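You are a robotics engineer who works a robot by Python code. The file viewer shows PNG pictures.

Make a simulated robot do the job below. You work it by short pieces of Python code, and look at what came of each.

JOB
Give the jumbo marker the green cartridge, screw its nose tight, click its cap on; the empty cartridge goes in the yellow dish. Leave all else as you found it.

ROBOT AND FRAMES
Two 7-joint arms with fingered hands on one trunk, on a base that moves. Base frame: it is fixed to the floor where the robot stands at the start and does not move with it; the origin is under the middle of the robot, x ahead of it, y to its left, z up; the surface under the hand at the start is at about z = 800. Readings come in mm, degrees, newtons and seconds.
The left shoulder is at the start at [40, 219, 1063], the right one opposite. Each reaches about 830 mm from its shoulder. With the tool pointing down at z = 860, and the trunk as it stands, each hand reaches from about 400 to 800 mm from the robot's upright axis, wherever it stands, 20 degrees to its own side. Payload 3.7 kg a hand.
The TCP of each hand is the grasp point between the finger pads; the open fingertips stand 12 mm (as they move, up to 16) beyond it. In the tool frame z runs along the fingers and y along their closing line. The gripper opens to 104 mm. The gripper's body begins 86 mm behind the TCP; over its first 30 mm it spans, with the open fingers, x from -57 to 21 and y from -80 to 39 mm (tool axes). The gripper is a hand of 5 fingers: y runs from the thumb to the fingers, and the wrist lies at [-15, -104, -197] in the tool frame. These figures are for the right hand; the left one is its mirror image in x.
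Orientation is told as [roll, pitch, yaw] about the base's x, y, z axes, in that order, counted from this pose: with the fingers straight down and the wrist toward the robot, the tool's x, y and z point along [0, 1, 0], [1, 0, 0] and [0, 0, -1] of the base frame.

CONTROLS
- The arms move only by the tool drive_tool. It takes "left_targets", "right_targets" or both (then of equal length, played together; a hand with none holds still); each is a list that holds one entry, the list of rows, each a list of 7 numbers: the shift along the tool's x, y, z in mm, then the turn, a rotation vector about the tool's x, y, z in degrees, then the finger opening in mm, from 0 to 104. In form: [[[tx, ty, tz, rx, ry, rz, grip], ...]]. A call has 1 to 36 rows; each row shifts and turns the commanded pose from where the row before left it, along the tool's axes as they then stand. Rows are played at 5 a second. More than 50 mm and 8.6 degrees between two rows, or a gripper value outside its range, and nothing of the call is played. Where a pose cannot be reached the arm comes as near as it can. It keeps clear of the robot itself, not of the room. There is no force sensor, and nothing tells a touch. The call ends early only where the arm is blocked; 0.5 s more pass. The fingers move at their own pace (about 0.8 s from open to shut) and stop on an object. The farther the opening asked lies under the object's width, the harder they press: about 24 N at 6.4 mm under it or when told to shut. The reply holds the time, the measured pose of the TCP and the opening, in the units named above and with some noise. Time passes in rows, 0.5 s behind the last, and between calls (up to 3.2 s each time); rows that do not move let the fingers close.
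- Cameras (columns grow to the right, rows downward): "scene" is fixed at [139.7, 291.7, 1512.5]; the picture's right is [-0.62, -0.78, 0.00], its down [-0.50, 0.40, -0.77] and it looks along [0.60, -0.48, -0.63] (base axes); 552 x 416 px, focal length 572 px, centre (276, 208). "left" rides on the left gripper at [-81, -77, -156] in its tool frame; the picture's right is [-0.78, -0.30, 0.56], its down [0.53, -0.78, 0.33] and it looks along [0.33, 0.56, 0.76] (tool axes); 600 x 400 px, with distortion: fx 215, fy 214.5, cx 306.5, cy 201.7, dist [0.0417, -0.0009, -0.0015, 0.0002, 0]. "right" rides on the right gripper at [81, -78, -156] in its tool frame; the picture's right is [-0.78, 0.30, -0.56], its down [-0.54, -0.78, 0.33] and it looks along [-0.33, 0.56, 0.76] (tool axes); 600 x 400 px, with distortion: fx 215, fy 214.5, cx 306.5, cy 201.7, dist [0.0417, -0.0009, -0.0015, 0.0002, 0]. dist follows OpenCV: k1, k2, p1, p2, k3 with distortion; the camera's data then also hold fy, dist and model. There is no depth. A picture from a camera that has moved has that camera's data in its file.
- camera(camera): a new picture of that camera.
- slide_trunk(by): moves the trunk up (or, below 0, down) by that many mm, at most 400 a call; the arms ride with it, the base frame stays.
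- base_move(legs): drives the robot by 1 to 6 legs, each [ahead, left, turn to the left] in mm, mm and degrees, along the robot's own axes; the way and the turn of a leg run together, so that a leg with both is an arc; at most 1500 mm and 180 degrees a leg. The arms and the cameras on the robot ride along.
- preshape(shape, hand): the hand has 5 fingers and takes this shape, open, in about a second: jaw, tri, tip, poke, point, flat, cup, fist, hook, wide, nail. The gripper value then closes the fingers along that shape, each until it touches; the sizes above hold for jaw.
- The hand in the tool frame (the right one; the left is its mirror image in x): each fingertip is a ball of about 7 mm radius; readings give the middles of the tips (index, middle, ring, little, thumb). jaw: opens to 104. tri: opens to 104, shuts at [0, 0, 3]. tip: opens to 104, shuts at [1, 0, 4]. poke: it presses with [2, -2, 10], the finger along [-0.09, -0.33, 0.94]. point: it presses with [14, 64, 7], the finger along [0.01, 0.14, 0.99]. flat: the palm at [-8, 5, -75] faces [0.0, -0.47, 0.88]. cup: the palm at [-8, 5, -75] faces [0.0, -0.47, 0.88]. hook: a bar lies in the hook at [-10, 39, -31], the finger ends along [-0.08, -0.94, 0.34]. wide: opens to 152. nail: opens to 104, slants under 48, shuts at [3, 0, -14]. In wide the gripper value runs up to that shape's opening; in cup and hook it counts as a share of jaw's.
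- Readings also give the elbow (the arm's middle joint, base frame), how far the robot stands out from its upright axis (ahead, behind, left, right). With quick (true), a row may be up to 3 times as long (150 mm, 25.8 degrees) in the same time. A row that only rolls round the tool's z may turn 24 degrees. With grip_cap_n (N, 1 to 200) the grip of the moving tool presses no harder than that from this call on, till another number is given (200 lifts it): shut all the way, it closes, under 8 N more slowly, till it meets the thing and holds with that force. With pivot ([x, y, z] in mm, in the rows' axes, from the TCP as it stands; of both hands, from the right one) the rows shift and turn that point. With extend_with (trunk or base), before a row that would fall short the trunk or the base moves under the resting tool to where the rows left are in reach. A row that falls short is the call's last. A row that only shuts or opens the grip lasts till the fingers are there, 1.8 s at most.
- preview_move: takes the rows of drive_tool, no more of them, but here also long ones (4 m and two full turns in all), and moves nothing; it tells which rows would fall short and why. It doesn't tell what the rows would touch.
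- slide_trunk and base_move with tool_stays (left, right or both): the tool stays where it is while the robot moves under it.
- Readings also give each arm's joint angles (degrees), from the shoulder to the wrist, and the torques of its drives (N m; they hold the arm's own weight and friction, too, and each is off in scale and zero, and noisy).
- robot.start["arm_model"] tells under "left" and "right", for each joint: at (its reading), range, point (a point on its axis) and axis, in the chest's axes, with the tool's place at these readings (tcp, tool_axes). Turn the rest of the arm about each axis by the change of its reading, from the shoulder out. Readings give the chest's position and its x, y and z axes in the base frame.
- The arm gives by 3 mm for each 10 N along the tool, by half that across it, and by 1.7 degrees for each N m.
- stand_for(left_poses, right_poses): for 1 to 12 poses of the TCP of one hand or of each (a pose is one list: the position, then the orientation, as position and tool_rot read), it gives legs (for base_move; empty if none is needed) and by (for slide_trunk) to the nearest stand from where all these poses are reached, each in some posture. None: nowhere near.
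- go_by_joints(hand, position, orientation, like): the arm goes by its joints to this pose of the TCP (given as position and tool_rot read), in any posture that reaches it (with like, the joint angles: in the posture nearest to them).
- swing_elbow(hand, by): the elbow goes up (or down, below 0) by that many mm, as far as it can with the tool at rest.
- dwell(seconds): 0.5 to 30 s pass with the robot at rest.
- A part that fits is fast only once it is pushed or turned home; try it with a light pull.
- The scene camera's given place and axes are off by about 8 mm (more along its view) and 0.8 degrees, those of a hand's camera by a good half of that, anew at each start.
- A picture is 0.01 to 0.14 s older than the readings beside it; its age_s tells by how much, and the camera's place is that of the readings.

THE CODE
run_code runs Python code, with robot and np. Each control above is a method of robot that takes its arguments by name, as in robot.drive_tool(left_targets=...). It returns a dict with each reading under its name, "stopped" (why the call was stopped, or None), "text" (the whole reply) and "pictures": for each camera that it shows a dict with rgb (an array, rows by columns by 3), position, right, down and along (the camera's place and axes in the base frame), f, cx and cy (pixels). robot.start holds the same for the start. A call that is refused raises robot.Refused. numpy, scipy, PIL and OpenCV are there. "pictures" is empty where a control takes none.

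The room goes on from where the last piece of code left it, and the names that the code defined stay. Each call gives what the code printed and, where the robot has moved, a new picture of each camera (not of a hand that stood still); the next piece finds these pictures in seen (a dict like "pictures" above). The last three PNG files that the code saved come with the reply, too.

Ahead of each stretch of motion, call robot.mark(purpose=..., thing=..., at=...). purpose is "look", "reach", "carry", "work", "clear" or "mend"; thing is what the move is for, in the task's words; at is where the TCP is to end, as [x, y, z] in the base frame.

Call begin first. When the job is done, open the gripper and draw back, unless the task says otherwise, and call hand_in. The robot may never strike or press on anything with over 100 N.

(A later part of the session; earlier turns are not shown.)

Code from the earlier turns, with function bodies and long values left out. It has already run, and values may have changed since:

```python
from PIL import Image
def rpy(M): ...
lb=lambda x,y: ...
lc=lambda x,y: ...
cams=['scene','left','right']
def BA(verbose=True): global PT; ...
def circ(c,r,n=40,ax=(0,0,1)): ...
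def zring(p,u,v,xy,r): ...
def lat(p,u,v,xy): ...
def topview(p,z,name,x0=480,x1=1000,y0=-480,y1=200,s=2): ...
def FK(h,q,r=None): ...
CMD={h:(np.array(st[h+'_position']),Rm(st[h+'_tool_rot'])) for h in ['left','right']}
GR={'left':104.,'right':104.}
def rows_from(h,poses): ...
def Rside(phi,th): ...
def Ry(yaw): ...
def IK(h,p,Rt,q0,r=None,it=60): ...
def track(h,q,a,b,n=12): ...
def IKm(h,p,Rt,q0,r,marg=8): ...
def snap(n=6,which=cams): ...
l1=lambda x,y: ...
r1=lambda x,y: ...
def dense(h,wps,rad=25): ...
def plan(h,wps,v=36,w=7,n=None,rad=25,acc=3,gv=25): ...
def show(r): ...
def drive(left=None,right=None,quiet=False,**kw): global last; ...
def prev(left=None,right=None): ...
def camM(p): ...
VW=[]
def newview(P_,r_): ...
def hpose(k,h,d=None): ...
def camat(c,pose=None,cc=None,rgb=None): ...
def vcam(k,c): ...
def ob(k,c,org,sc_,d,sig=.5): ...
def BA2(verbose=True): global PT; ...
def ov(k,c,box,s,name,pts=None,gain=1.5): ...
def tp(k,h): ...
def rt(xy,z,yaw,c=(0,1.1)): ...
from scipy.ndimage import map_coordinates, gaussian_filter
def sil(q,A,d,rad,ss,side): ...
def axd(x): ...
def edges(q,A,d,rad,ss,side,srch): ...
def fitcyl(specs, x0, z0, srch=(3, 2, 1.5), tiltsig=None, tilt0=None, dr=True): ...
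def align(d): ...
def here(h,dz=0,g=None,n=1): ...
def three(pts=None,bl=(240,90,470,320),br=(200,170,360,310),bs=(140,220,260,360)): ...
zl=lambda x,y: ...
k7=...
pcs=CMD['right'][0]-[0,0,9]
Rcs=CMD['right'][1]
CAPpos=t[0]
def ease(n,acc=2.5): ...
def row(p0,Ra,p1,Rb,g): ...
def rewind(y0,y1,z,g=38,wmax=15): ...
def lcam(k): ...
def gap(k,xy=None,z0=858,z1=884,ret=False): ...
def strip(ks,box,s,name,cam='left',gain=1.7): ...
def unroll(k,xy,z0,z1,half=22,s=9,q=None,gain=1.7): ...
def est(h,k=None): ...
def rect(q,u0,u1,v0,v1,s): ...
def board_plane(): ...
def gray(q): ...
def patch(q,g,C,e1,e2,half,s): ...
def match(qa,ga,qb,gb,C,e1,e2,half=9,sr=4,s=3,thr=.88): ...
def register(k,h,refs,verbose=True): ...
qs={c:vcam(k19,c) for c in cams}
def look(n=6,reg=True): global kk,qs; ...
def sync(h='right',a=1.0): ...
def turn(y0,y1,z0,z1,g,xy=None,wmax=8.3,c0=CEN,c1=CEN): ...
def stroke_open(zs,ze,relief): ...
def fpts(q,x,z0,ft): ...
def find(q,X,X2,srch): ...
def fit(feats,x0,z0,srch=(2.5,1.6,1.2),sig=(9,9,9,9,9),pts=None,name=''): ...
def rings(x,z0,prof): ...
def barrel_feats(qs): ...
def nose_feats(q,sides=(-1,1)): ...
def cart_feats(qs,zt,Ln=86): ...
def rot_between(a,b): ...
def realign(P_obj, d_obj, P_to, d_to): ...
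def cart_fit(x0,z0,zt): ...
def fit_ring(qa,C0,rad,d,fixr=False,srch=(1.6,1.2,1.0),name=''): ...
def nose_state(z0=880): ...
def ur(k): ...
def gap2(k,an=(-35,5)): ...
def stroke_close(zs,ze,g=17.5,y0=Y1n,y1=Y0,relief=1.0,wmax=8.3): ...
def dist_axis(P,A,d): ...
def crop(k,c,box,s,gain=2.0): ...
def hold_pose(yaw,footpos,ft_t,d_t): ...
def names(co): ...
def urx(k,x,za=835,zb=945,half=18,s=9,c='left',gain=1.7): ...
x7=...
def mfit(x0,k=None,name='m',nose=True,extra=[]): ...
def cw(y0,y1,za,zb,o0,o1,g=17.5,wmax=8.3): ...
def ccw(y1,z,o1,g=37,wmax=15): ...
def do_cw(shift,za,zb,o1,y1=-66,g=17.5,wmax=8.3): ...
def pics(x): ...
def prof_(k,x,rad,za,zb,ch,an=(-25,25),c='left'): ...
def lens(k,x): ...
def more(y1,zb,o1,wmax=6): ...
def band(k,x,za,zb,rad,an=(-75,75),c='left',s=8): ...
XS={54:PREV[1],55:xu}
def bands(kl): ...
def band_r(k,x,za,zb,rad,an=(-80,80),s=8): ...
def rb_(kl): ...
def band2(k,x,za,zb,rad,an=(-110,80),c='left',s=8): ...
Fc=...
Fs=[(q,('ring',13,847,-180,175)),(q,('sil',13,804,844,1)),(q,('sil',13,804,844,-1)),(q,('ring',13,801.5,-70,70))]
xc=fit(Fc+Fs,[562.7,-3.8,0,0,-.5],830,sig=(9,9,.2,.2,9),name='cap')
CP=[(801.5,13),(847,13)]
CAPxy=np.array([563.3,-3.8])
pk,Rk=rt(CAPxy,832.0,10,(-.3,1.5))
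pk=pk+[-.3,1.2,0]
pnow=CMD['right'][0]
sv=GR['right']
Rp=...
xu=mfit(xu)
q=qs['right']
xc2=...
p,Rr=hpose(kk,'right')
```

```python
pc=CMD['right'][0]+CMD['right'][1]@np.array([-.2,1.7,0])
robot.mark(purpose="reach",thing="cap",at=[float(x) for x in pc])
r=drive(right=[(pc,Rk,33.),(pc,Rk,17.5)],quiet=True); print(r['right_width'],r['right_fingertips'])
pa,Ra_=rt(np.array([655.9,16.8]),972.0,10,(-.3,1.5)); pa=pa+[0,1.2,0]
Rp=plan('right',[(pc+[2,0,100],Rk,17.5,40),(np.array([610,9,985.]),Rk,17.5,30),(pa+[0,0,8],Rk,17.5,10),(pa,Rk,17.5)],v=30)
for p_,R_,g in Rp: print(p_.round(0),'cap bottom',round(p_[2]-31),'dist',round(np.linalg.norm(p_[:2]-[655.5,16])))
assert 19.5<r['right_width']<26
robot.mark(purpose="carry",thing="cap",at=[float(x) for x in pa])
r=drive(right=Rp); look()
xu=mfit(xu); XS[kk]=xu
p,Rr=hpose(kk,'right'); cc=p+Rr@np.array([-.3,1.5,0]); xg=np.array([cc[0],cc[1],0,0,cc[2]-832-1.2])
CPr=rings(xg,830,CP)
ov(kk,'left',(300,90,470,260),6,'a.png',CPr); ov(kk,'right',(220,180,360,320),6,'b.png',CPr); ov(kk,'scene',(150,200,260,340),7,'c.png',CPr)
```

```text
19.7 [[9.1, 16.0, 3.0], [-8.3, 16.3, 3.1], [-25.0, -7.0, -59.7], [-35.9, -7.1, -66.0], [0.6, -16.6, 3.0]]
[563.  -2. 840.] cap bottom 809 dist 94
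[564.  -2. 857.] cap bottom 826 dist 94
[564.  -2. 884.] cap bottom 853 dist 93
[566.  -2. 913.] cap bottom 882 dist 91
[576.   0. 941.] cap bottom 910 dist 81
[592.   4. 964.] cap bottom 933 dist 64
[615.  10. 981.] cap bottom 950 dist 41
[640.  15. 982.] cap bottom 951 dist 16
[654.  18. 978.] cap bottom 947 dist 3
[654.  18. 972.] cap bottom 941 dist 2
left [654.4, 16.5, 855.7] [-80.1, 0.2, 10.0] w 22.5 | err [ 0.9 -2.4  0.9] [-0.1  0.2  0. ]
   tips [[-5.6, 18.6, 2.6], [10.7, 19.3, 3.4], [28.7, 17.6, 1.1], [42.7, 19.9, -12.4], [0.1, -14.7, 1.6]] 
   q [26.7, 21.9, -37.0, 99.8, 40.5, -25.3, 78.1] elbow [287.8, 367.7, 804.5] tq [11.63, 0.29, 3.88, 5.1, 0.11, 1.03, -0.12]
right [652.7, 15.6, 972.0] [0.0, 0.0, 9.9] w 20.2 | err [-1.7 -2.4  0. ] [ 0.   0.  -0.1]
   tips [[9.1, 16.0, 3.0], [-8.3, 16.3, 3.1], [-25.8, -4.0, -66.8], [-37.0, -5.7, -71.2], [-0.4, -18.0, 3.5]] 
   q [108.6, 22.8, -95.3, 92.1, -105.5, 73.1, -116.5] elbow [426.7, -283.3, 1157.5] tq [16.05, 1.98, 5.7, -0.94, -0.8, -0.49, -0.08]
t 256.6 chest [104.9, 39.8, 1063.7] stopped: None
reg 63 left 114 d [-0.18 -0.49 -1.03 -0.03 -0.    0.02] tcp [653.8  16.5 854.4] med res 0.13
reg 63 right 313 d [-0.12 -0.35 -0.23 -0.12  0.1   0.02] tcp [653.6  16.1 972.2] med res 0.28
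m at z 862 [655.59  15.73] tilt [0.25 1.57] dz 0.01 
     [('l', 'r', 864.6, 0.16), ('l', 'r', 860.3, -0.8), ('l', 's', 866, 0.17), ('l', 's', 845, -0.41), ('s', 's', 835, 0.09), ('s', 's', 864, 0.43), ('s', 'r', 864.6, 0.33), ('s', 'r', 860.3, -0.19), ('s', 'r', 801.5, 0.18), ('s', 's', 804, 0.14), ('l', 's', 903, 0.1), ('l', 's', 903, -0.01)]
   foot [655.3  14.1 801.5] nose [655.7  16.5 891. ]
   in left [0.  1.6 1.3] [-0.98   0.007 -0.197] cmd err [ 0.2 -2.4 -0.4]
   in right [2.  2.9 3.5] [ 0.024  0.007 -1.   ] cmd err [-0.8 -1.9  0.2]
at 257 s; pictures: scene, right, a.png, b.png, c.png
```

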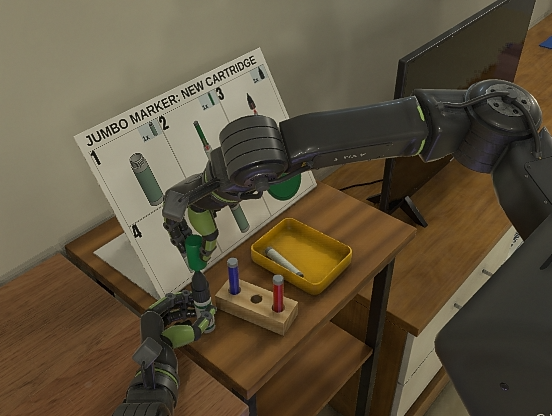

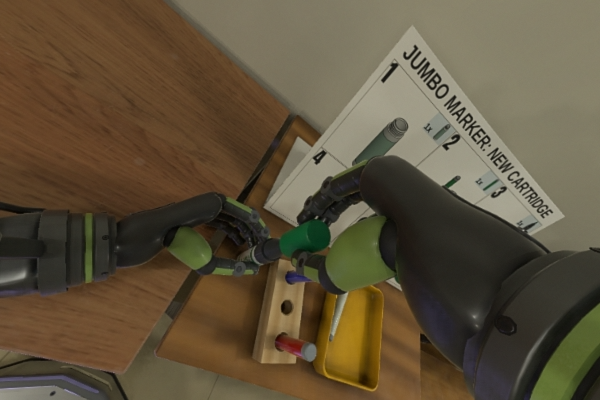

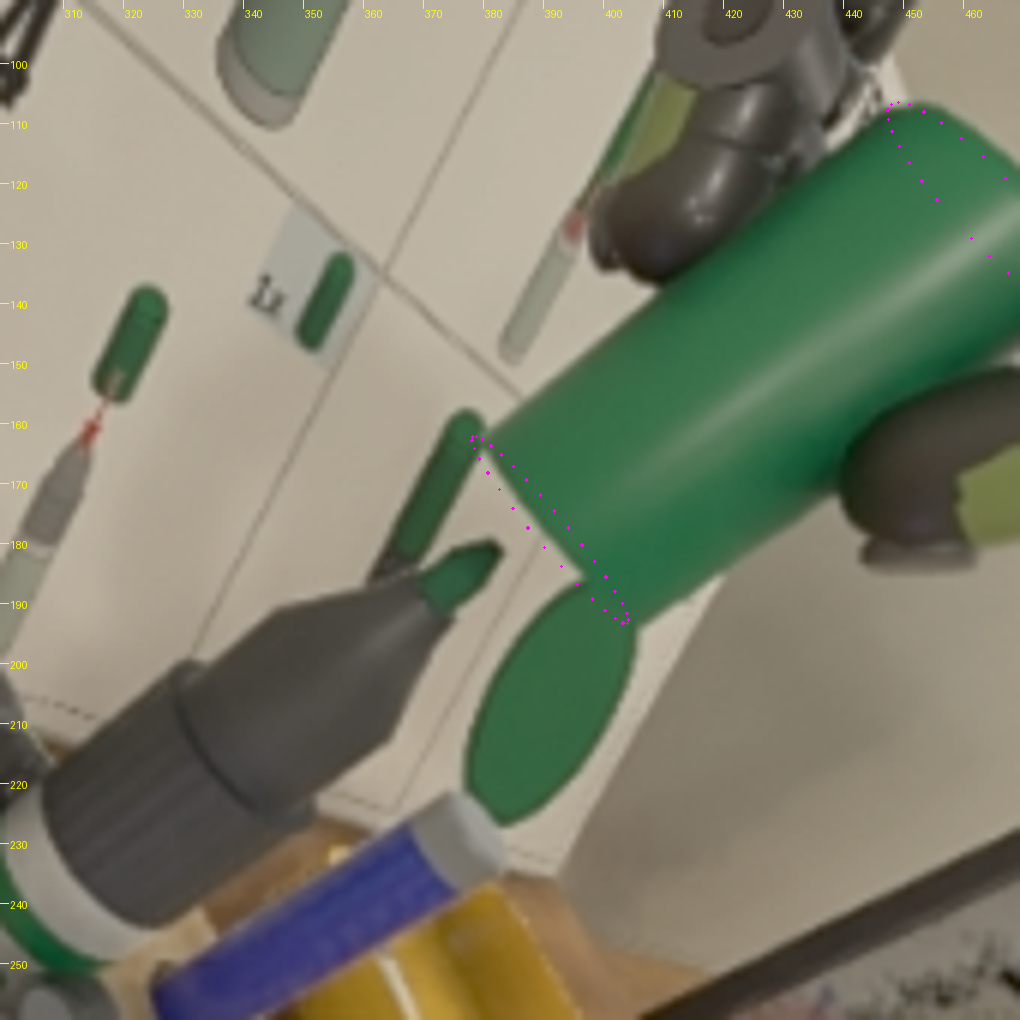

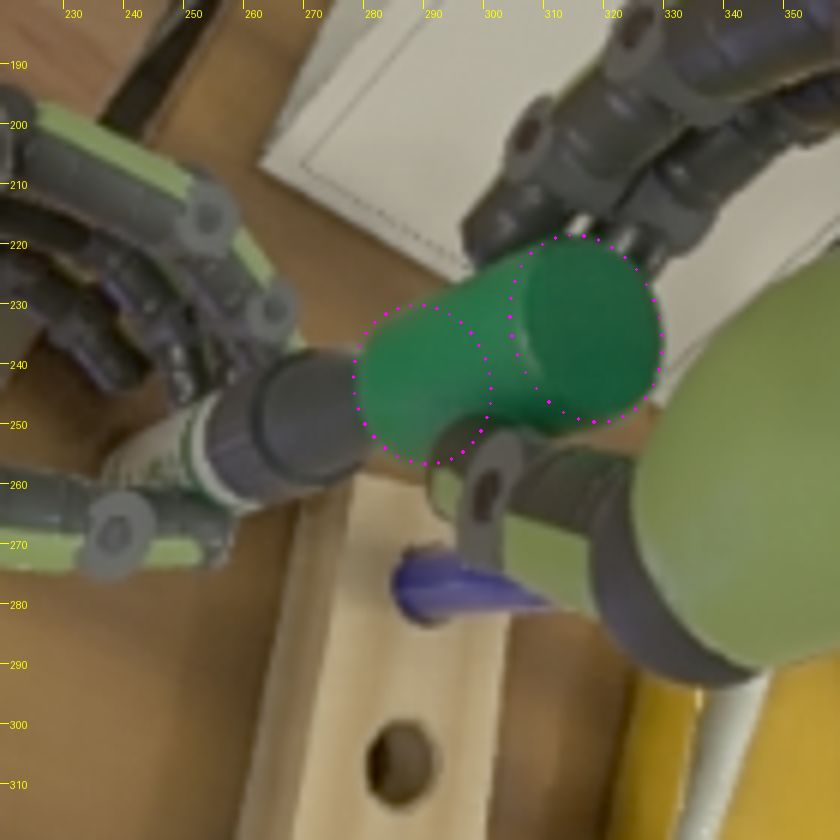

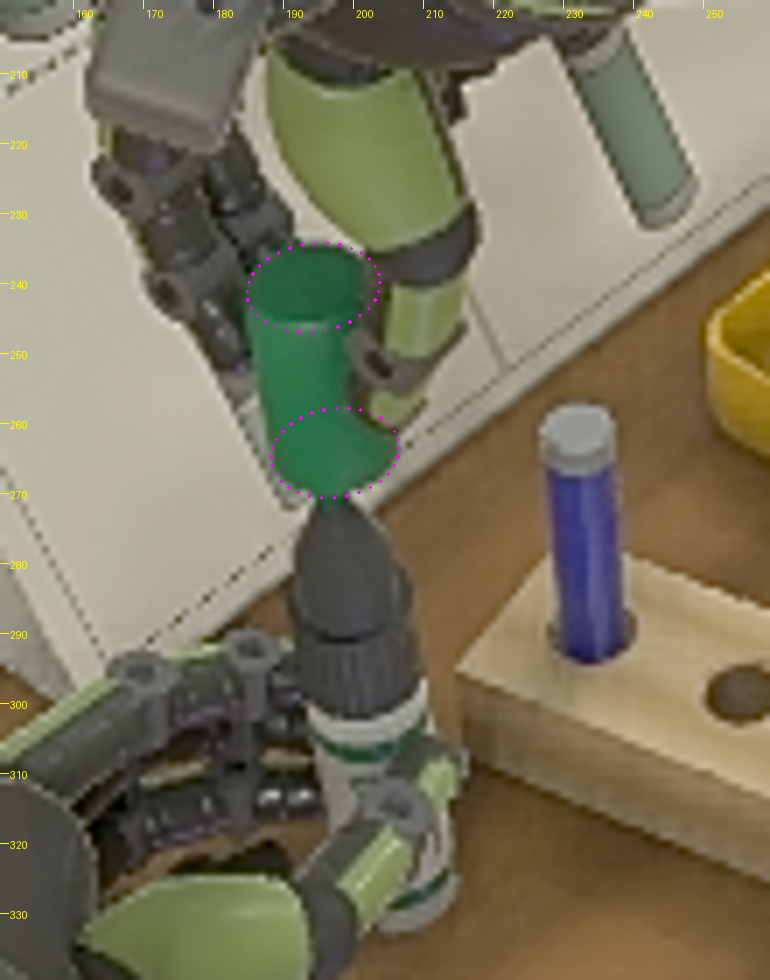

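```python
Lq,Rq,Sq=qs['left'],qs['right'],qs['scene']
def capfit(xg,name='cap'):
    Lq,Rq,Sq=qs['left'],qs['right'],qs['scene']
    Fk=[(Lq,('sil',13,803,822,1)),(Lq,('sil',13,803,822,-1)),(Lq,('ring',13,801.5,-70,10)),
        (Rq,('ring',13,847,-180,175)),(Rq,('sil',13,804,818,1)),(Rq,('sil',13,804,818,-1)),(Rq,('ring',13,801.5,-70,70)),
        (Sq,('sil',13,804,844,-1)),(Sq,('ring',13,801.5,-70,70)),(Sq,('ring',13,847,-170,-90))]
    x=fit(Fk,xg,830,name=name); d=axd(x); A=np.array([x[0],x[1],830.])+d*x[4]
    print('   bottom',(A+d*(801.5-830)).round(1),'top',(A+d*17).round(1)); return x
xk=capfit(xg)
RXn=[('sil',12.6,876,892,1),('sil',12.6,876,892,-1),('ring',13,864.6,-55,35),('ring',13,860.3,-55,35)]
xu=mfit(xu,extra=RXn)
du=axd(xu); Au=np.array([xu[0],xu[1],862.])+du*xu[4]; print([(Au+du*(z-862)).round(1) for z in (897,910,935)])
CPr=np.vstack([rings(xk,830,CP),rings(xu,862,[(864.6,13),(897,12.6),(910,10.5),(926.5,4)])])
ov(kk,'left',(290,90,490,260),6,'a.png',CPr); ov(kk,'right',(220,200,340,290),8,'b.png',CPr); ov(kk,'scene',(170,220,230,320),10,'c.png',CPr)
```

```text
cap at z 830 [654.04  12.33] tilt [0.2  1.71] dz 140.29 
     [('l', 's', 803, -0.59), ('l', 's', 803, 0.22), ('l', 'r', 801.5, -0.06), ('r', 'r', 847, -0.04), ('r', 's', 804, -0.13), ('r', 's', 804, -0.41), ('r', 'r', 801.5, 0.15), ('s', 's', 804, 0.4), ('s', 'r', 801.5, 0.07), ('s', 'r', 847, 0.04)]
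   bottom [654.4  15.7 941.7] top [654.6  17.  987.2]
m at z 862 [656.64  14.8 ] tilt [0.29 1.07] dz -1.1 
     [('l', 'r', 864.6, 0.17), ('l', 'r', 860.3, -0.79), ('l', 's', 866, -0.04), ('l', 's', 845, -0.53), ('s', 's', 835, 0.33), ('s', 's', 864, 0.3), ('s', 'r', 864.6, 0.16), ('s', 'r', 860.3, -0.44), ('s', 'r', 801.5, 0.09), ('s', 's', 804, 0.1), ('l', 's', 903, -0.03), ('l', 's', 903, 0.15), ('r', 's', 876, -0.69), ('r', 's', 876, 0.2), ('r', 'r', 864.6, 0.08), ('r', 'r', 860.3, 1.24)]
   foot [656.3  13.6 800.4] nose [656.8  15.3 889.9]
   in left [0.  2.5 2.3] [-0.982  0.006 -0.189] cmd err [ 0.2 -2.4 -0.4]
   in right [0.  3.7 3.5] [ 0.015  0.006 -1.   ] cmd err [-0.8 -1.9  0.2]
[array([656.8,  15.4, 895.9]), array([656.9,  15.7, 908.9]), array([657. ,  16.1, 933.9])]
at 257 s; pictures: a.png, b.png, c.png
```

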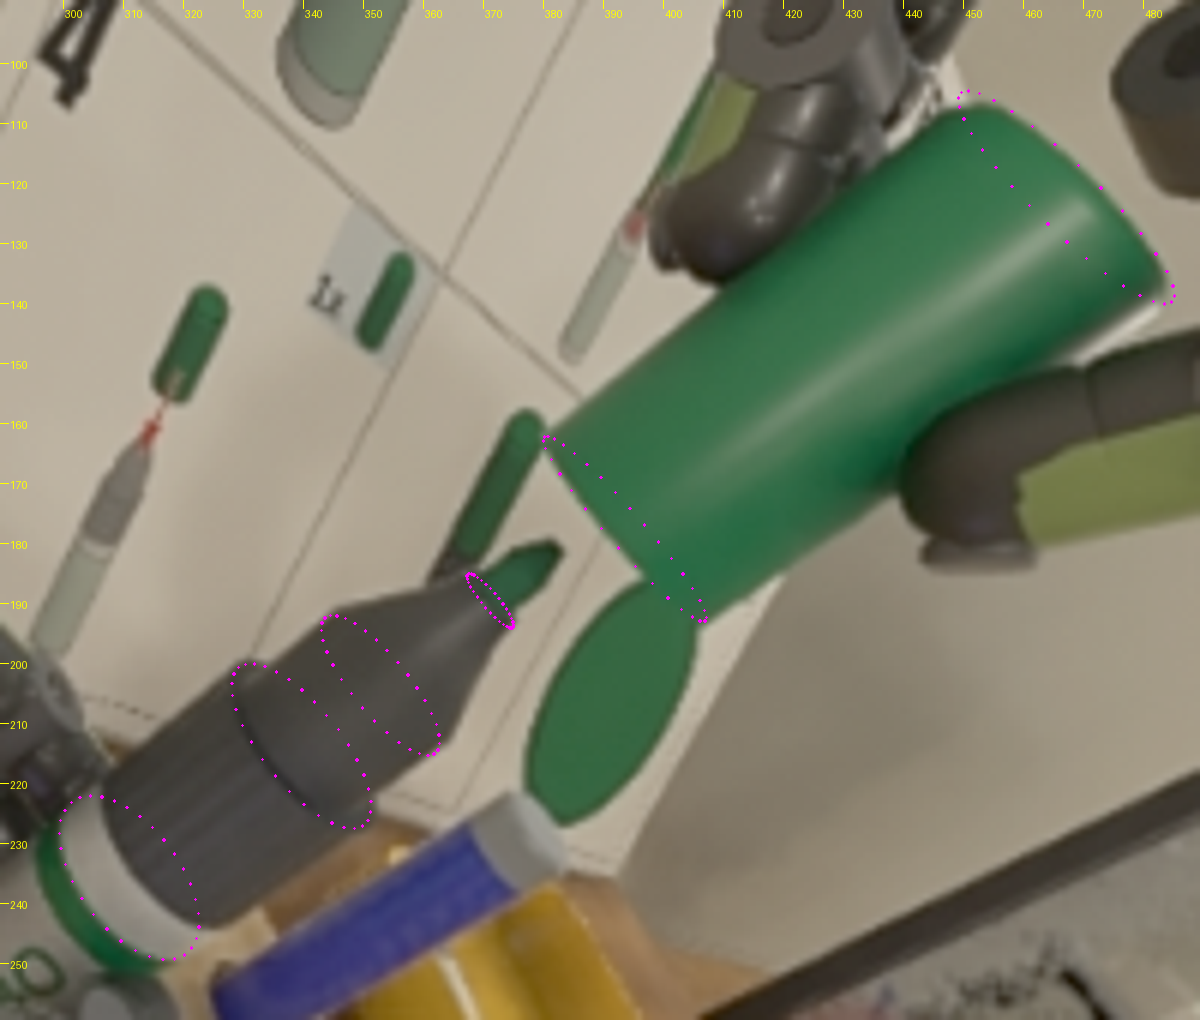

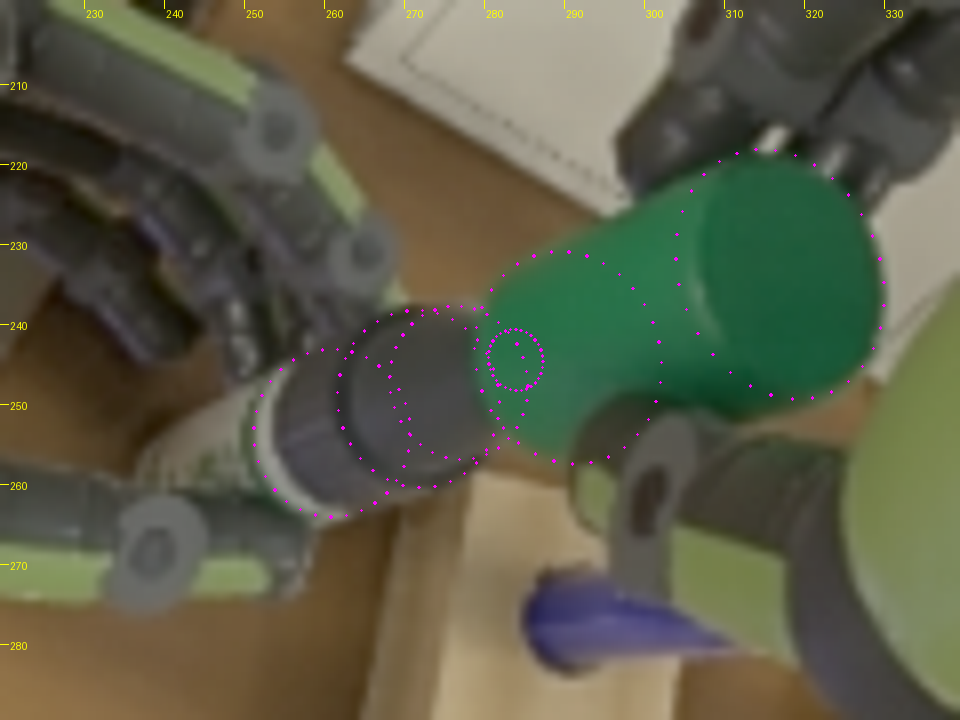

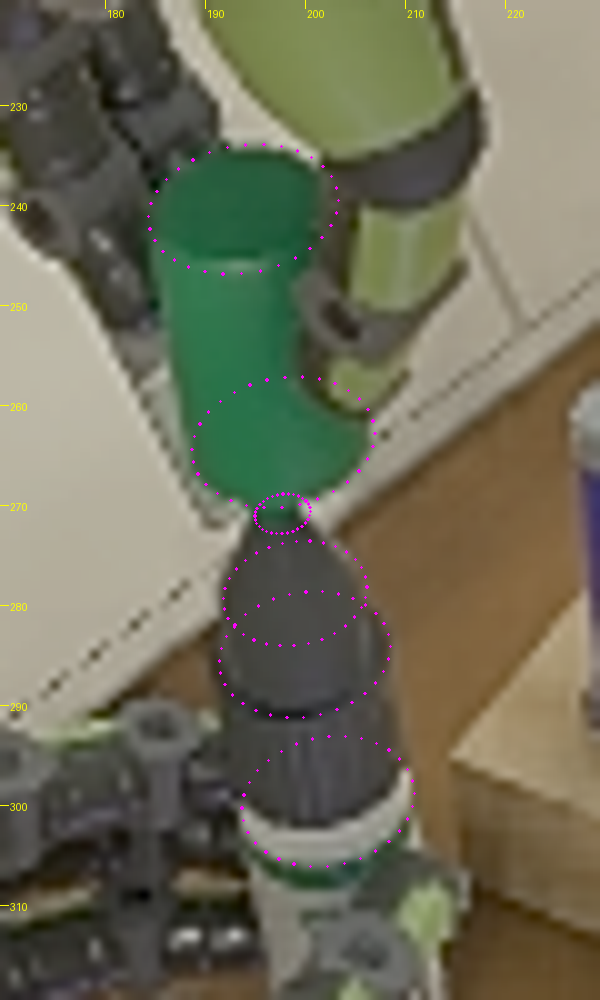

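```python
pb=CMD['right'][0]+[1.9,.6,-31.5]
Rp=plan('right',[(CMD['right'][0]+[1.9,.6,-12],Rk,17.5,6),(pb,Rk,17.5)],v=10)
robot.mark(purpose="carry",thing="cap",at=[float(x) for x in pb])
r=drive(right=Rp); look()
xg=xk+[1.9+.003*31,.6+.03*31,0,0,-31.5]; xk=capfit(xg)
xu=mfit(xu,nose=False); du=axd(xu); Au=np.array([xu[0],xu[1],862.])+du*xu[4]; print([(Au+du*(z-862)).round(1) for z in (897,910,935)])
CPr=np.vstack([rings(xk,830,CP),rings(xu,862,[(864.6,13),(897,12.6)])])
ov(kk,'left',(290,120,450,260),7,'a.png',CPr); ov(kk,'right',(220,200,340,290),8,'b.png',CPr); ov(kk,'scene',(170,230,230,320),10,'c.png',CPr)
```

```text
left [654.5, 16.5, 855.6] [-80.0, 0.2, 10.0] w 22.5 | err [ 1.  -2.4  0.8] [-0.   0.2 -0. ]
   tips [[-5.6, 18.6, 2.6], [10.7, 19.3, 3.4], [27.0, 17.6, 1.1], [42.7, 19.9, -12.4], [0.1, -14.7, 1.6]] 
   q [26.7, 21.9, -37.0, 99.8, 40.5, -25.3, 78.0] elbow [287.8, 367.7, 804.5] tq [11.05, 0.44, 3.49, 5.29, 0.01, 0.9, -0.17]
right [656.3, 15.6, 940.2] [0.0, 0.0, 9.9] w 20.2 | err [ 0.  -3.  -0.3] [ 0.   0.  -0.1]
   tips [[9.1, 16.0, 3.0], [-8.3, 16.3, 3.1], [-25.8, -4.0, -66.8], [-37.0, -5.7, -71.2], [-0.4, -18.0, 3.5]] 
   q [105.7, 22.8, -97.1, 93.2, -109.1, 70.8, -114.2] elbow [433.0, -286.4, 1142.5] tq [16.43, 1.8, 6.07, -1.16, -0.7, -0.4, -0.16]
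t 258.3 chest [104.9, 39.8, 1063.7] stopped: None
reg 64 left 103 d [-0.08 -0.65 -1.01 -0.09 -0.01  0.01] tcp [653.9  16.4 854.3] med res 0.11
reg 64 right 281 d [-0.68  0.29 -0.47 -0.14  0.02 -0.04] tcp [655.7  17.5 940. ] med res 0.27
cap at z 830 [654.97  14.71] tilt [0.9  1.65] dz 107.93 
     [('l', 's', 803, -0.4), ('l', 's', 803, 0.07), ('l', 'r', 801.5, -0.23), ('r', 'r', 847, 0.05), ('r', 's', 804, -0.27), ('r', 's', 804, -0.1), ('r', 'r', 801.5, 0.07), ('s', 's', 804, 0.22), ('s', 'r', 801.5, 0.07), ('s', 'r', 847, -0.02)]
   bottom [656.2  17.  909.4] top [656.9  18.3 954.9]
m at z 862 [655.62  15.68] tilt [0.12 1.49] dz 0.08 
     [('l', 'r', 864.6, 0.17), ('l', 'r', 860.3, -0.79), ('l', 's', 866, 0.26), ('l', 's', 845, -0.38), ('s', 's', 835, 0.11), ('s', 's', 864, 0.51), ('s', 'r', 864.6, 0.38), ('s', 'r', 860.3, -0.1), ('s', 'r', 801.5, 0.09), ('s', 's', 804, 0.02)]
   foot [655.5  14.1 801.6] nose [655.7  16.4 891.1]
   in left [-0.   1.5  1.2] [-0.981  0.004 -0.196] cmd err [ 0.4 -2.6 -0.5]
   in right [0.2 0.1 3.5] [ 0.023  0.005 -1.   ] cmd err [-0.6 -1.2 -0.5]
[array([655.7,  16.6, 897.1]), array([655.7,  16.9, 910.1]), array([655.8,  17.6, 935.1])]
at 258 s; pictures: scene, right, a.png, b.png, c.png
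```

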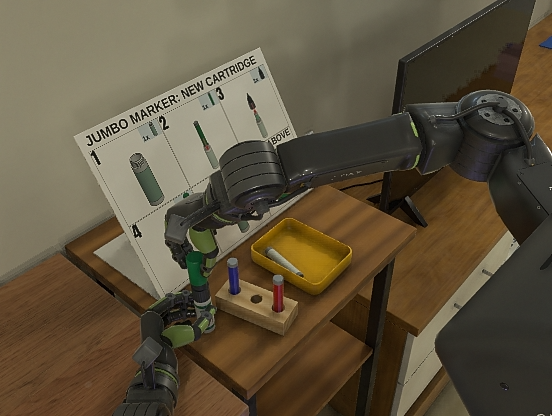

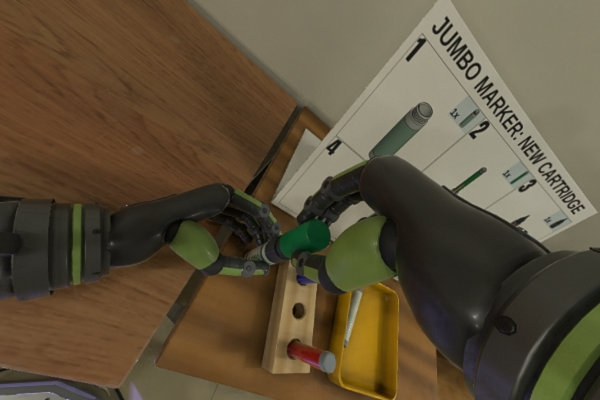

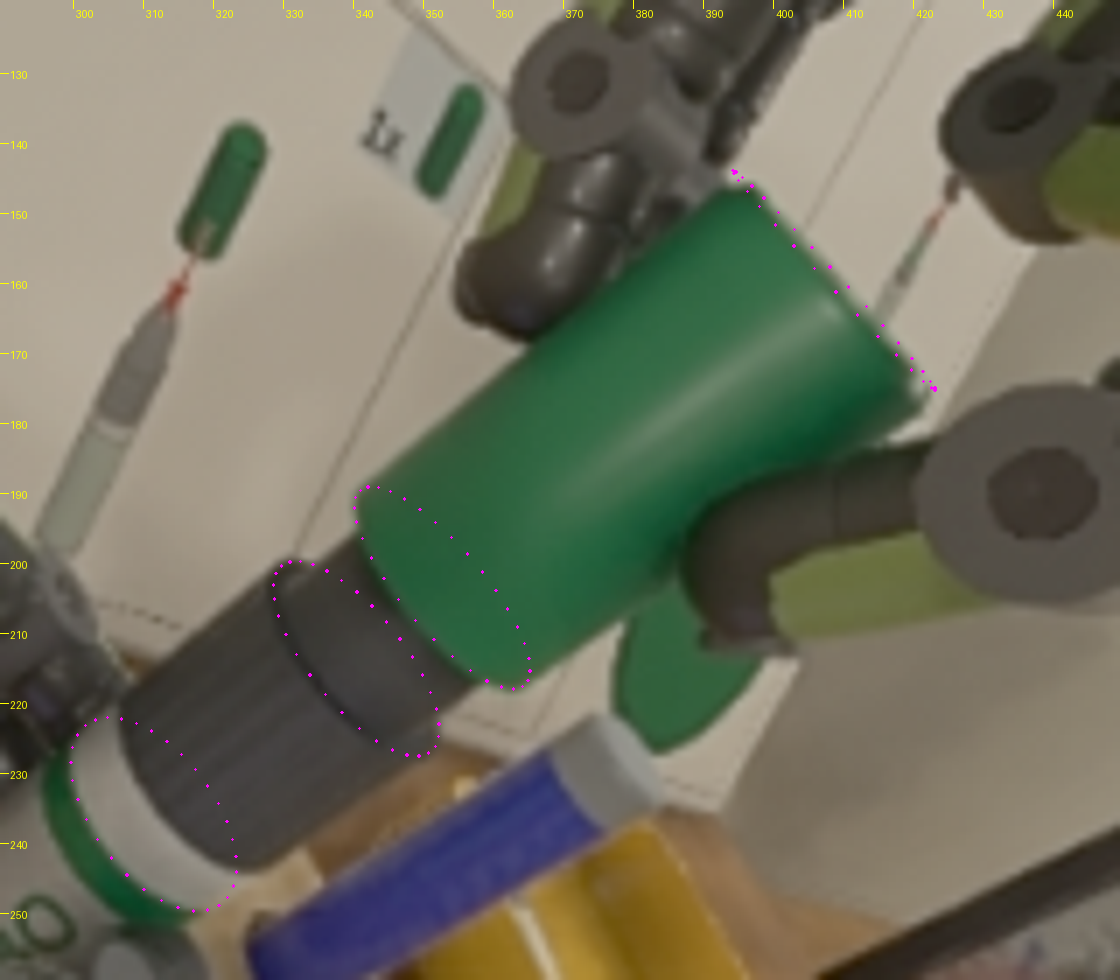

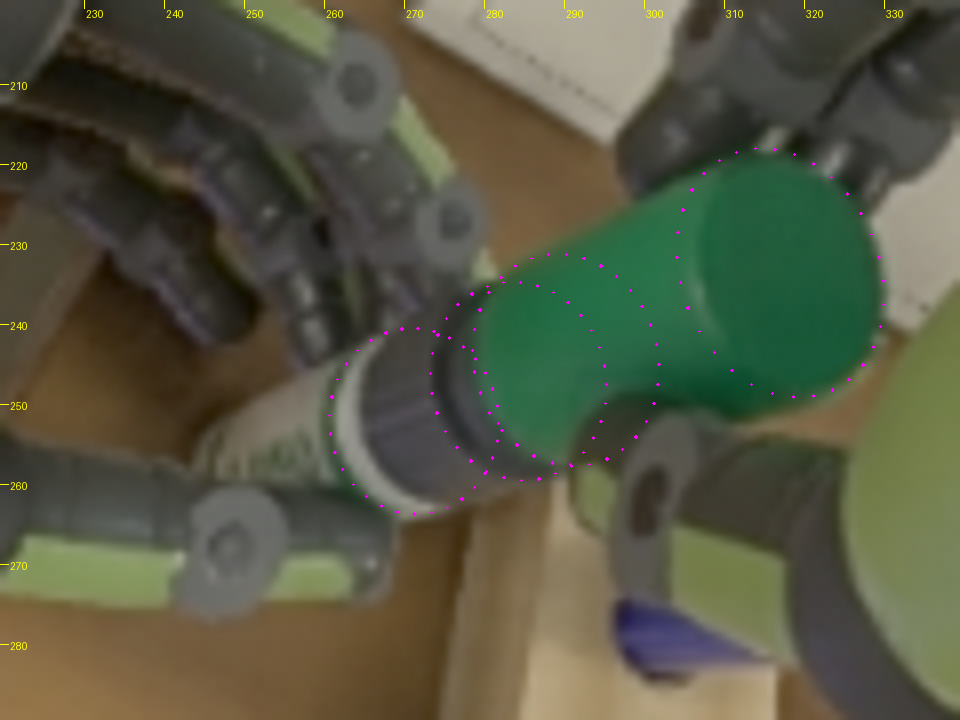

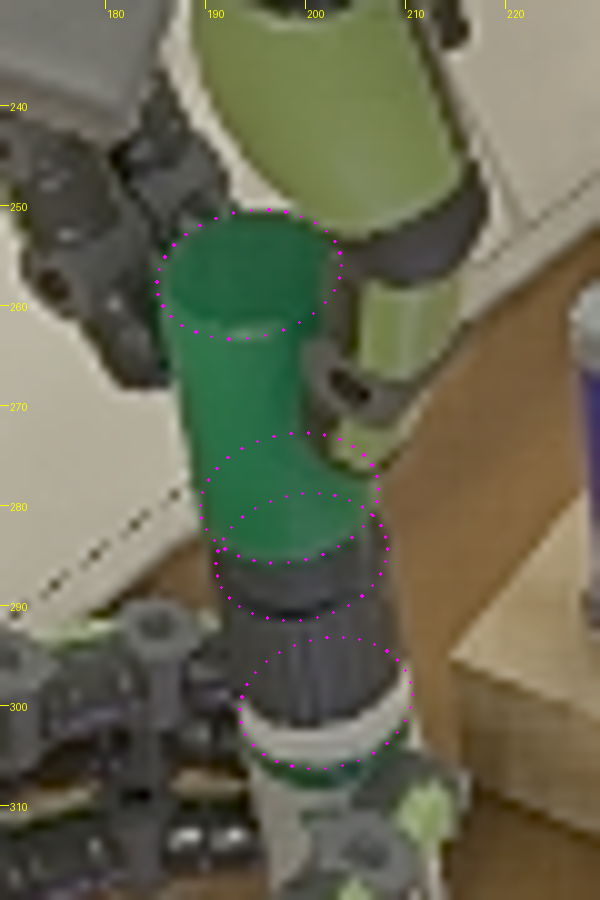

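```python
p0_=CMD['right'][0].copy()
Rp=[(p0_+np.array([-.5,-.35,-17.5])*u,Rk,17.5) for u in (.17,.38,.56,.7,.82,.92,1.)]
robot.mark(purpose="work",thing="cap",at=[float(x) for x in Rp[-1][0]])
r=drive(right=Rp); look()
xk=capfit(xk+[0,0,0,0,-12.4])
xu=mfit(xu,nose=False); XS[kk]=xu
def capgap(k,x):
    zs,p=prof_(k,x,13,862,868,(1,0,0)); s_top=zs[np.argmax(np.gradient(gaussian_filter(p,8)))]
    zs,p=prof_(k,x,13,856,862.5,(1,0,0)); s_bot=zs[np.argmin(np.gradient(gaussian_filter(p,8)))]
    zs,p=prof_(k,x,12.8,890,915,(-1,1,0)); cb=zs[np.argmax(np.gradient(gaussian_filter(p,8)))]
    print(k,'cap bottom over stripe mid',round(cb-(s_top+s_bot)/2,2))
capgap(64,xu); capgap(kk,xu)
Image.fromarray(np.hstack([urx(k,xu,835,955) for k in (62,64,kk)])).save('a.png')
ov(kk,'right',(220,200,340,290),8,'b.png'); ov(kk,'scene',(170,230,230,340),9,'c.png')
for k in range(3,10): print(k,VW[k]['r']['time'],VW[k]['r']['right_position'],VW[k]['r']['right_width'],VW[k]['r']['left_position'],VW[k]['r']['left_width'])
```

```text
left [654.3, 16.6, 855.5] [-80.0, 0.2, 10.0] w 22.6 | err [ 0.8 -2.3  0.7] [-0.   0.2 -0. ]
   tips [[-5.9, 17.9, 3.6], [10.7, 19.3, 3.4], [27.2, 17.8, 0.8], [42.7, 19.9, -12.4], [0.1, -14.7, 1.6]] 
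   q [26.7, 21.9, -37.1, 99.7, 40.5, -25.2, 78.0] elbow [287.8, 367.7, 804.5] tq [11.69, -0.01, 3.25, 5.5, 0.19, 1.17, -0.18]
right [655.9, 16.3, 926.8] [0.1, -0.4, 9.9] w 21.0 | err [ 0.1 -2.   3.8] [ 0.2 -0.4 -0.1]
   tips [[9.1, 16.0, 3.0], [-8.3, 16.3, 3.1], [-25.8, -4.0, -66.8], [-37.0, -5.7, -71.2], [0.4, -17.4, 1.4]] 
   q [104.4, 23.0, -97.9, 94.0, -111.0, 69.7, -112.9] elbow [433.6, -287.1, 1135.3] tq [12.14, 1.5, 2.83, -0.11, -0.17, -0.21, -0.14]
t 259.9 chest [103.9, 40.2, 1063.3] stopped: None
reg 65 left 104 d [ 0.01 -0.54 -0.65 -0.05 -0.    0.02] tcp [653.5  16.6 854.3] med res 0.12
reg 65 right 261 d [-0.12 -0.49 -0.35 -0.11  0.04 -0.01] tcp [655.5  17.7 926.7] med res 0.28
cap at z 830 [654.58  12.99] tilt [0.81 3.22] dz 96.39 
     [('l', 's', 803, -0.48), ('l', 's', 803, 0.03), ('l', 'r', 801.5, -0.08), ('r', 'r', 847, 0.09), ('r', 's', 804, -1.6), ('r', 's', 804, 0.03), ('r', 'r', 801.5, 0.16), ('s', 's', 804, 0.03), ('s', 'r', 801.5, 0.03), ('s', 'r', 847, -0.11)]
   bottom [655.5  16.8 897.8] top [656.2  19.4 943.2]
m at z 862 [655.52  15.68] tilt [0.08 1.4 ] dz -0.0 
     [('l', 'r', 864.6, 0.16), ('l', 'r', 860.3, -0.79), ('l', 's', 866, 0.2), ('l', 's', 845, -0.32), ('s', 's', 835, 0.06), ('s', 's', 864, 0.57), ('s', 'r', 864.6, 0.38), ('s', 'r', 860.3, -0.15), ('s', 'r', 801.5, 0.11), ('s', 's', 804, 0.08)]
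   foot [655.4  14.2 801.5] nose [655.6  16.4 891. ]
   in left [0.  1.8 1.5] [-0.981  0.003 -0.195] cmd err [ 0.  -2.3 -0.5]
   in right [-0.5  0.   3.5] [ 0.023  0.01  -1.   ] cmd err [-0.3 -0.6  3.7]
64 cap bottom over stripe mid 47.15
65 cap bottom over stripe mid 34.92
3 8.5 [651.7, 15.5, 985.6] 49.5 [652.9, 19.4, 849.8] 42.5
4 10.4 [653.0, 15.1, 925.6] 42.7 [652.5, 19.6, 849.8] 18.6
5 11.6 [649.6, 13.4, 926.1] 37.3 [650.8, 13.4, 848.9] 19.0
6 15.1 [650.6, 12.7, 942.1] 20.1 [650.7, 13.2, 848.9] 19.3
7 18.2 [562.4, -5.0, 841.2] 20.3 [650.7, 13.3, 849.0] 19.3
8 20.3 [562.1, -4.3, 832.3] 38.8 [650.7, 13.3, 849.0] 19.3
9 24.4 [649.0, 16.3, 892.5] 42.3 [650.9, 13.5, 848.9] 19.3
at 260 s; pictures: scene, right, a.png, b.png, c.png
```

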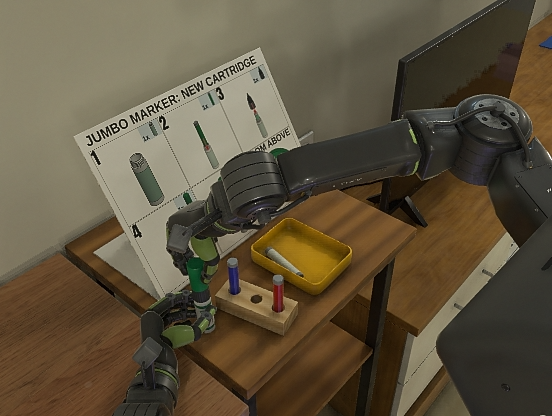

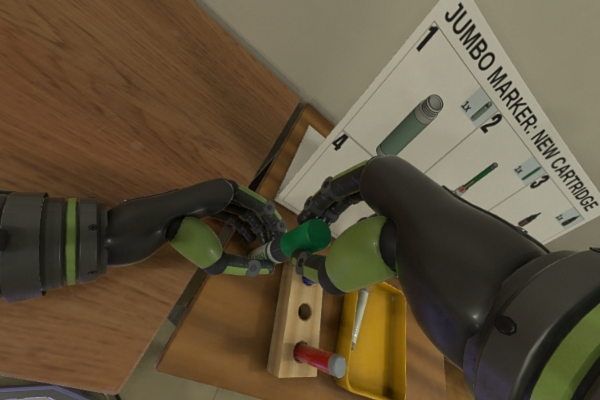

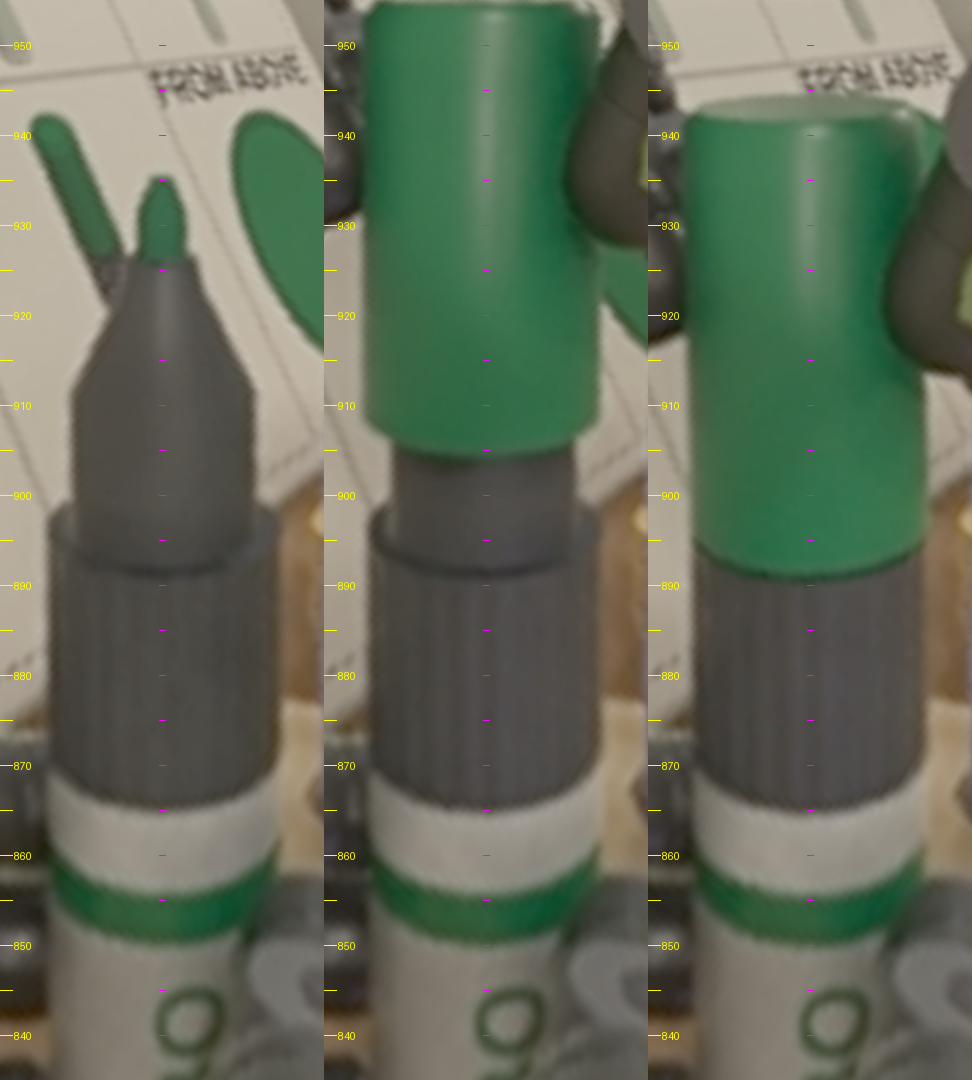

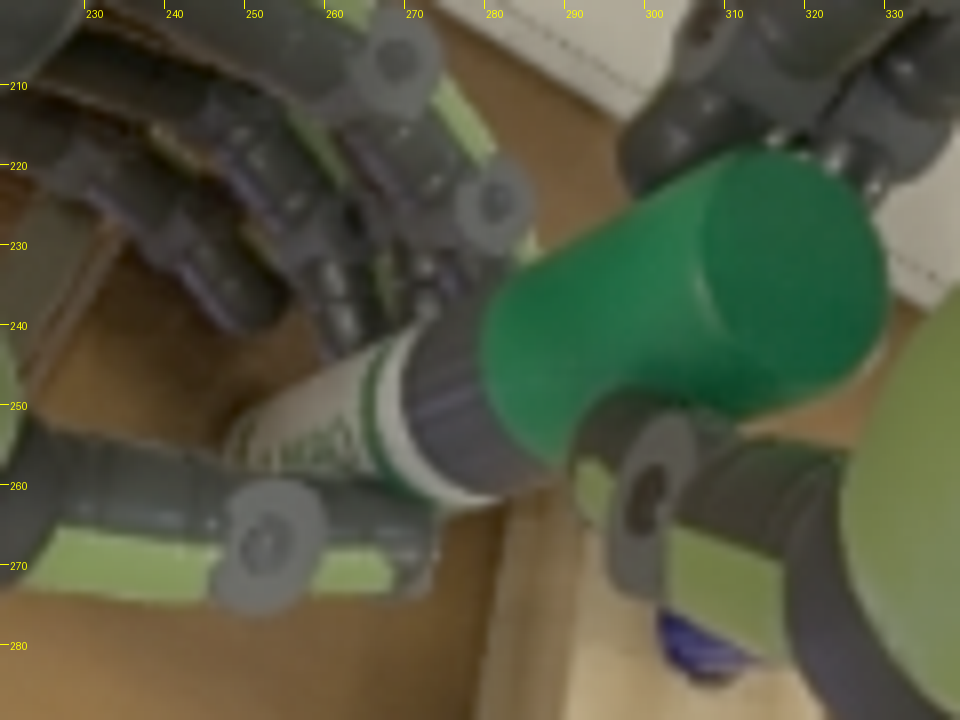

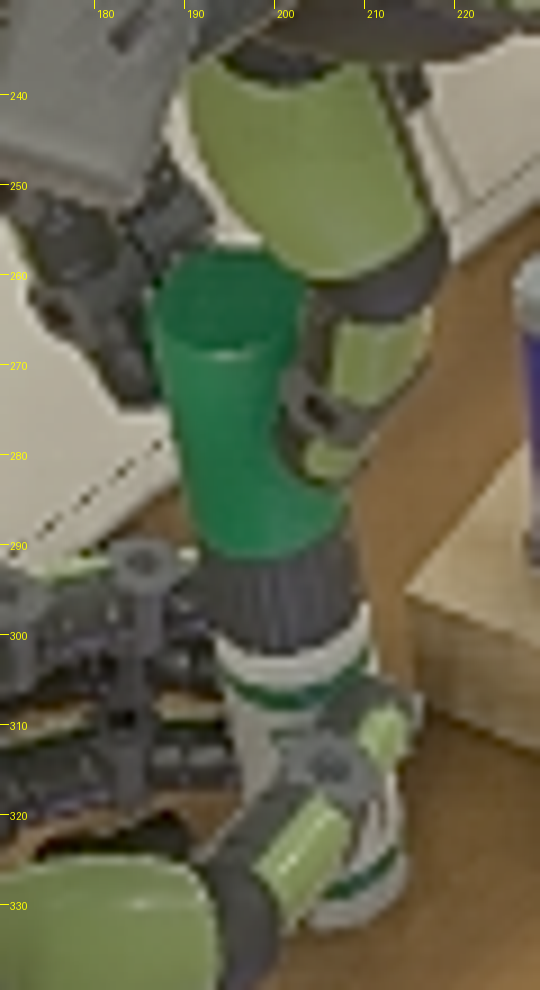

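```python
for k in (3,4,5):
    q_={c:vcam(k,c) for c in cams}
    x=fit(barrel_feats(q_)+[(q_['left'],('sil',13,900,912,1)),(q_['left'],('sil',13,900,912,-1))],(652,17) if k==3 else (650,17) if k==4 else (649,15),862,name=str(k)); XS[k]=x; capgap(k,x)
Image.fromarray(np.hstack([urx(k,XS[k],845,955) for k in (3,5,kk)])).save('a.png')
```

```text
3 at z 862 [652.74  17.85] tilt [ 0.37 -0.74] dz -0.89 
     [('l', 'r', 864.6, 0.44), ('l', 'r', 860.3, -0.62), ('l', 's', 858, 0.32), ('l', 's', 866, 0.56), ('s', 'r', 801.5, 0.11), ('s', 's', 858, 0.04), ('s', 's', 850, -0.28), ('s', 'r', 864.6, 0.13), ('s', 'r', 860.3, -0.21), ('l', 's', 900, -0.09), ('l', 's', 900, 0.21)]
3 cap bottom over stripe mid 34.22
4 at z 862 [647.83  22.03] tilt [-3.57  0.16] dz 6.89 
     [('l', 'r', 864.6, -0.15), ('l', 'r', 860.3, -0.48), ('l', 's', 858, -0.28), ('l', 's', 866, None), ('s', 'r', 801.5, -0.29), ('s', 's', 858, 0.23), ('s', 's', 850, -0.3), ('s', 'r', 864.6, 0.35), ('s', 'r', 860.3, 0.06), ('l', 's', 900, -0.04), ('l', 's', 900, None)]
4 cap bottom over stripe mid 33.0
5 at z 862 [649.52  14.33] tilt [-0.12  0.14] dz -0.55 
     [('l', 'r', 864.6, 0.25), ('l', 'r', 860.3, -0.75), ('l', 's', 858, 0.41), ('l', 's', 866, -0.15), ('s', 'r', 801.5, 0.05), ('s', 's', 858, 0.12), ('s', 's', 850, -0.06), ('s', 'r', 864.6, 0.26), ('s', 'r', 860.3, -0.14), ('l', 's', 900, -0.05), ('l', 's', 900, 0.06)]
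5 cap bottom over stripe mid 34.22
at 260 s; pictures: a.png
```

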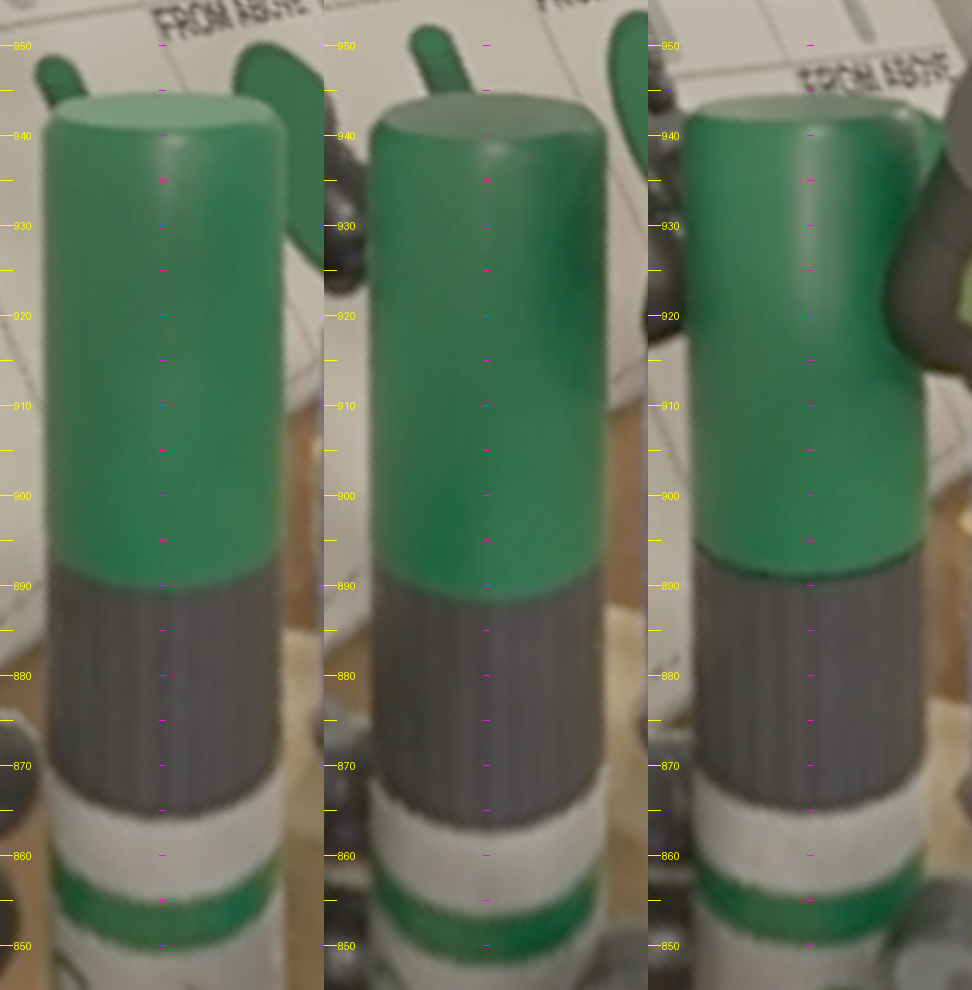

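```python
p0_=CMD['right'][0].copy()
Rp=[(p0_+np.array([-.5*min(1,2*u),-1.2*min(1,2*u),-3.5*u]),Rk,17.5) for u in (.3,.65,1.)]
robot.mark(purpose="work",thing="cap",at=[float(x) for x in Rp[-1][0]])
r=drive(right=Rp); look()
xu=mfit(xu,nose=False); XS[kk]=xu; capgap(kk,xu)
Image.fromarray(np.hstack([urx(k,XS[k],845,955) for k in (3,65,kk)])).save('a.png')
ov(kk,'right',(220,200,340,290),8,'b.png'); ov(kk,'scene',(170,230,230,340),9,'c.png')
```

```text
left [654.3, 16.5, 855.5] [-80.0, 0.1, 10.0] w 22.6 | err [ 0.8 -2.4  0.7] [-0.   0.1 -0. ]
   tips [[-5.9, 17.9, 3.6], [10.7, 19.3, 3.4], [27.2, 17.8, 0.8], [42.7, 19.9, -12.4], [0.1, -14.7, 1.6]] 
   q [26.8, 21.9, -37.1, 99.6, 40.6, -25.2, 78.0] elbow [287.8, 367.7, 804.5] tq [12.03, 0.16, 3.59, 5.81, 0.22, 1.22, -0.09]
right [656.3, 15.9, 925.3] [0.1, -0.5, 9.9] w 21.1 | err [ 1.  -1.2  5.8] [ 0.2 -0.5 -0.1]
   tips [[9.1, 16.0, 3.0], [-8.3, 16.3, 3.1], [-25.8, -4.0, -66.8], [-37.0, -5.7, -71.2], [0.4, -17.4, 1.4]] 
   q [104.2, 23.2, -98.0, 94.1, -111.3, 69.5, -112.8] elbow [434.8, -287.8, 1134.2] tq [10.65, 0.77, 2.02, -0.14, 0.09, 0.0, -0.19]
t 261.0 chest [103.5, 40.2, 1063.3] stopped: None
reg 66 left 111 d [-0.05 -0.66 -0.97 -0.07  0.01  0.02] tcp [653.6  16.4 854.1] med res 0.11
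reg 66 right 262 d [-0.52 -0.45 -0.21 -0.11  0.03 -0.01] tcp [655.8  16.6 925.1] med res 0.29
m at z 862 [655.64  15.41] tilt [0.16 0.98] dz -0.26 
     [('l', 'r', 864.6, 0.14), ('l', 'r', 860.3, -0.79), ('l', 's', 866, 0.28), ('l', 's', 845, -0.37), ('s', 's', 835, 0.01), ('s', 's', 864, 0.14), ('s', 'r', 864.6, 0.42), ('s', 'r', 860.3, -0.18), ('s', 'r', 801.5, 0.11), ('s', 's', 804, -0.01)]
   foot [655.5  14.4 801.3] nose [655.7  15.9 890.7]
   in left [0.  1.7 1.5] [-0.982  0.004 -0.188] cmd err [ 0.1 -2.5 -0.6]
   in right [-0.2 -0.1  3.5] [ 0.016  0.012 -1.   ] cmd err [ 0.6 -0.4  5.6]
66 cap bottom over stripe mid 34.32
at 261 s; pictures: scene, a.png, b.png, c.png
```

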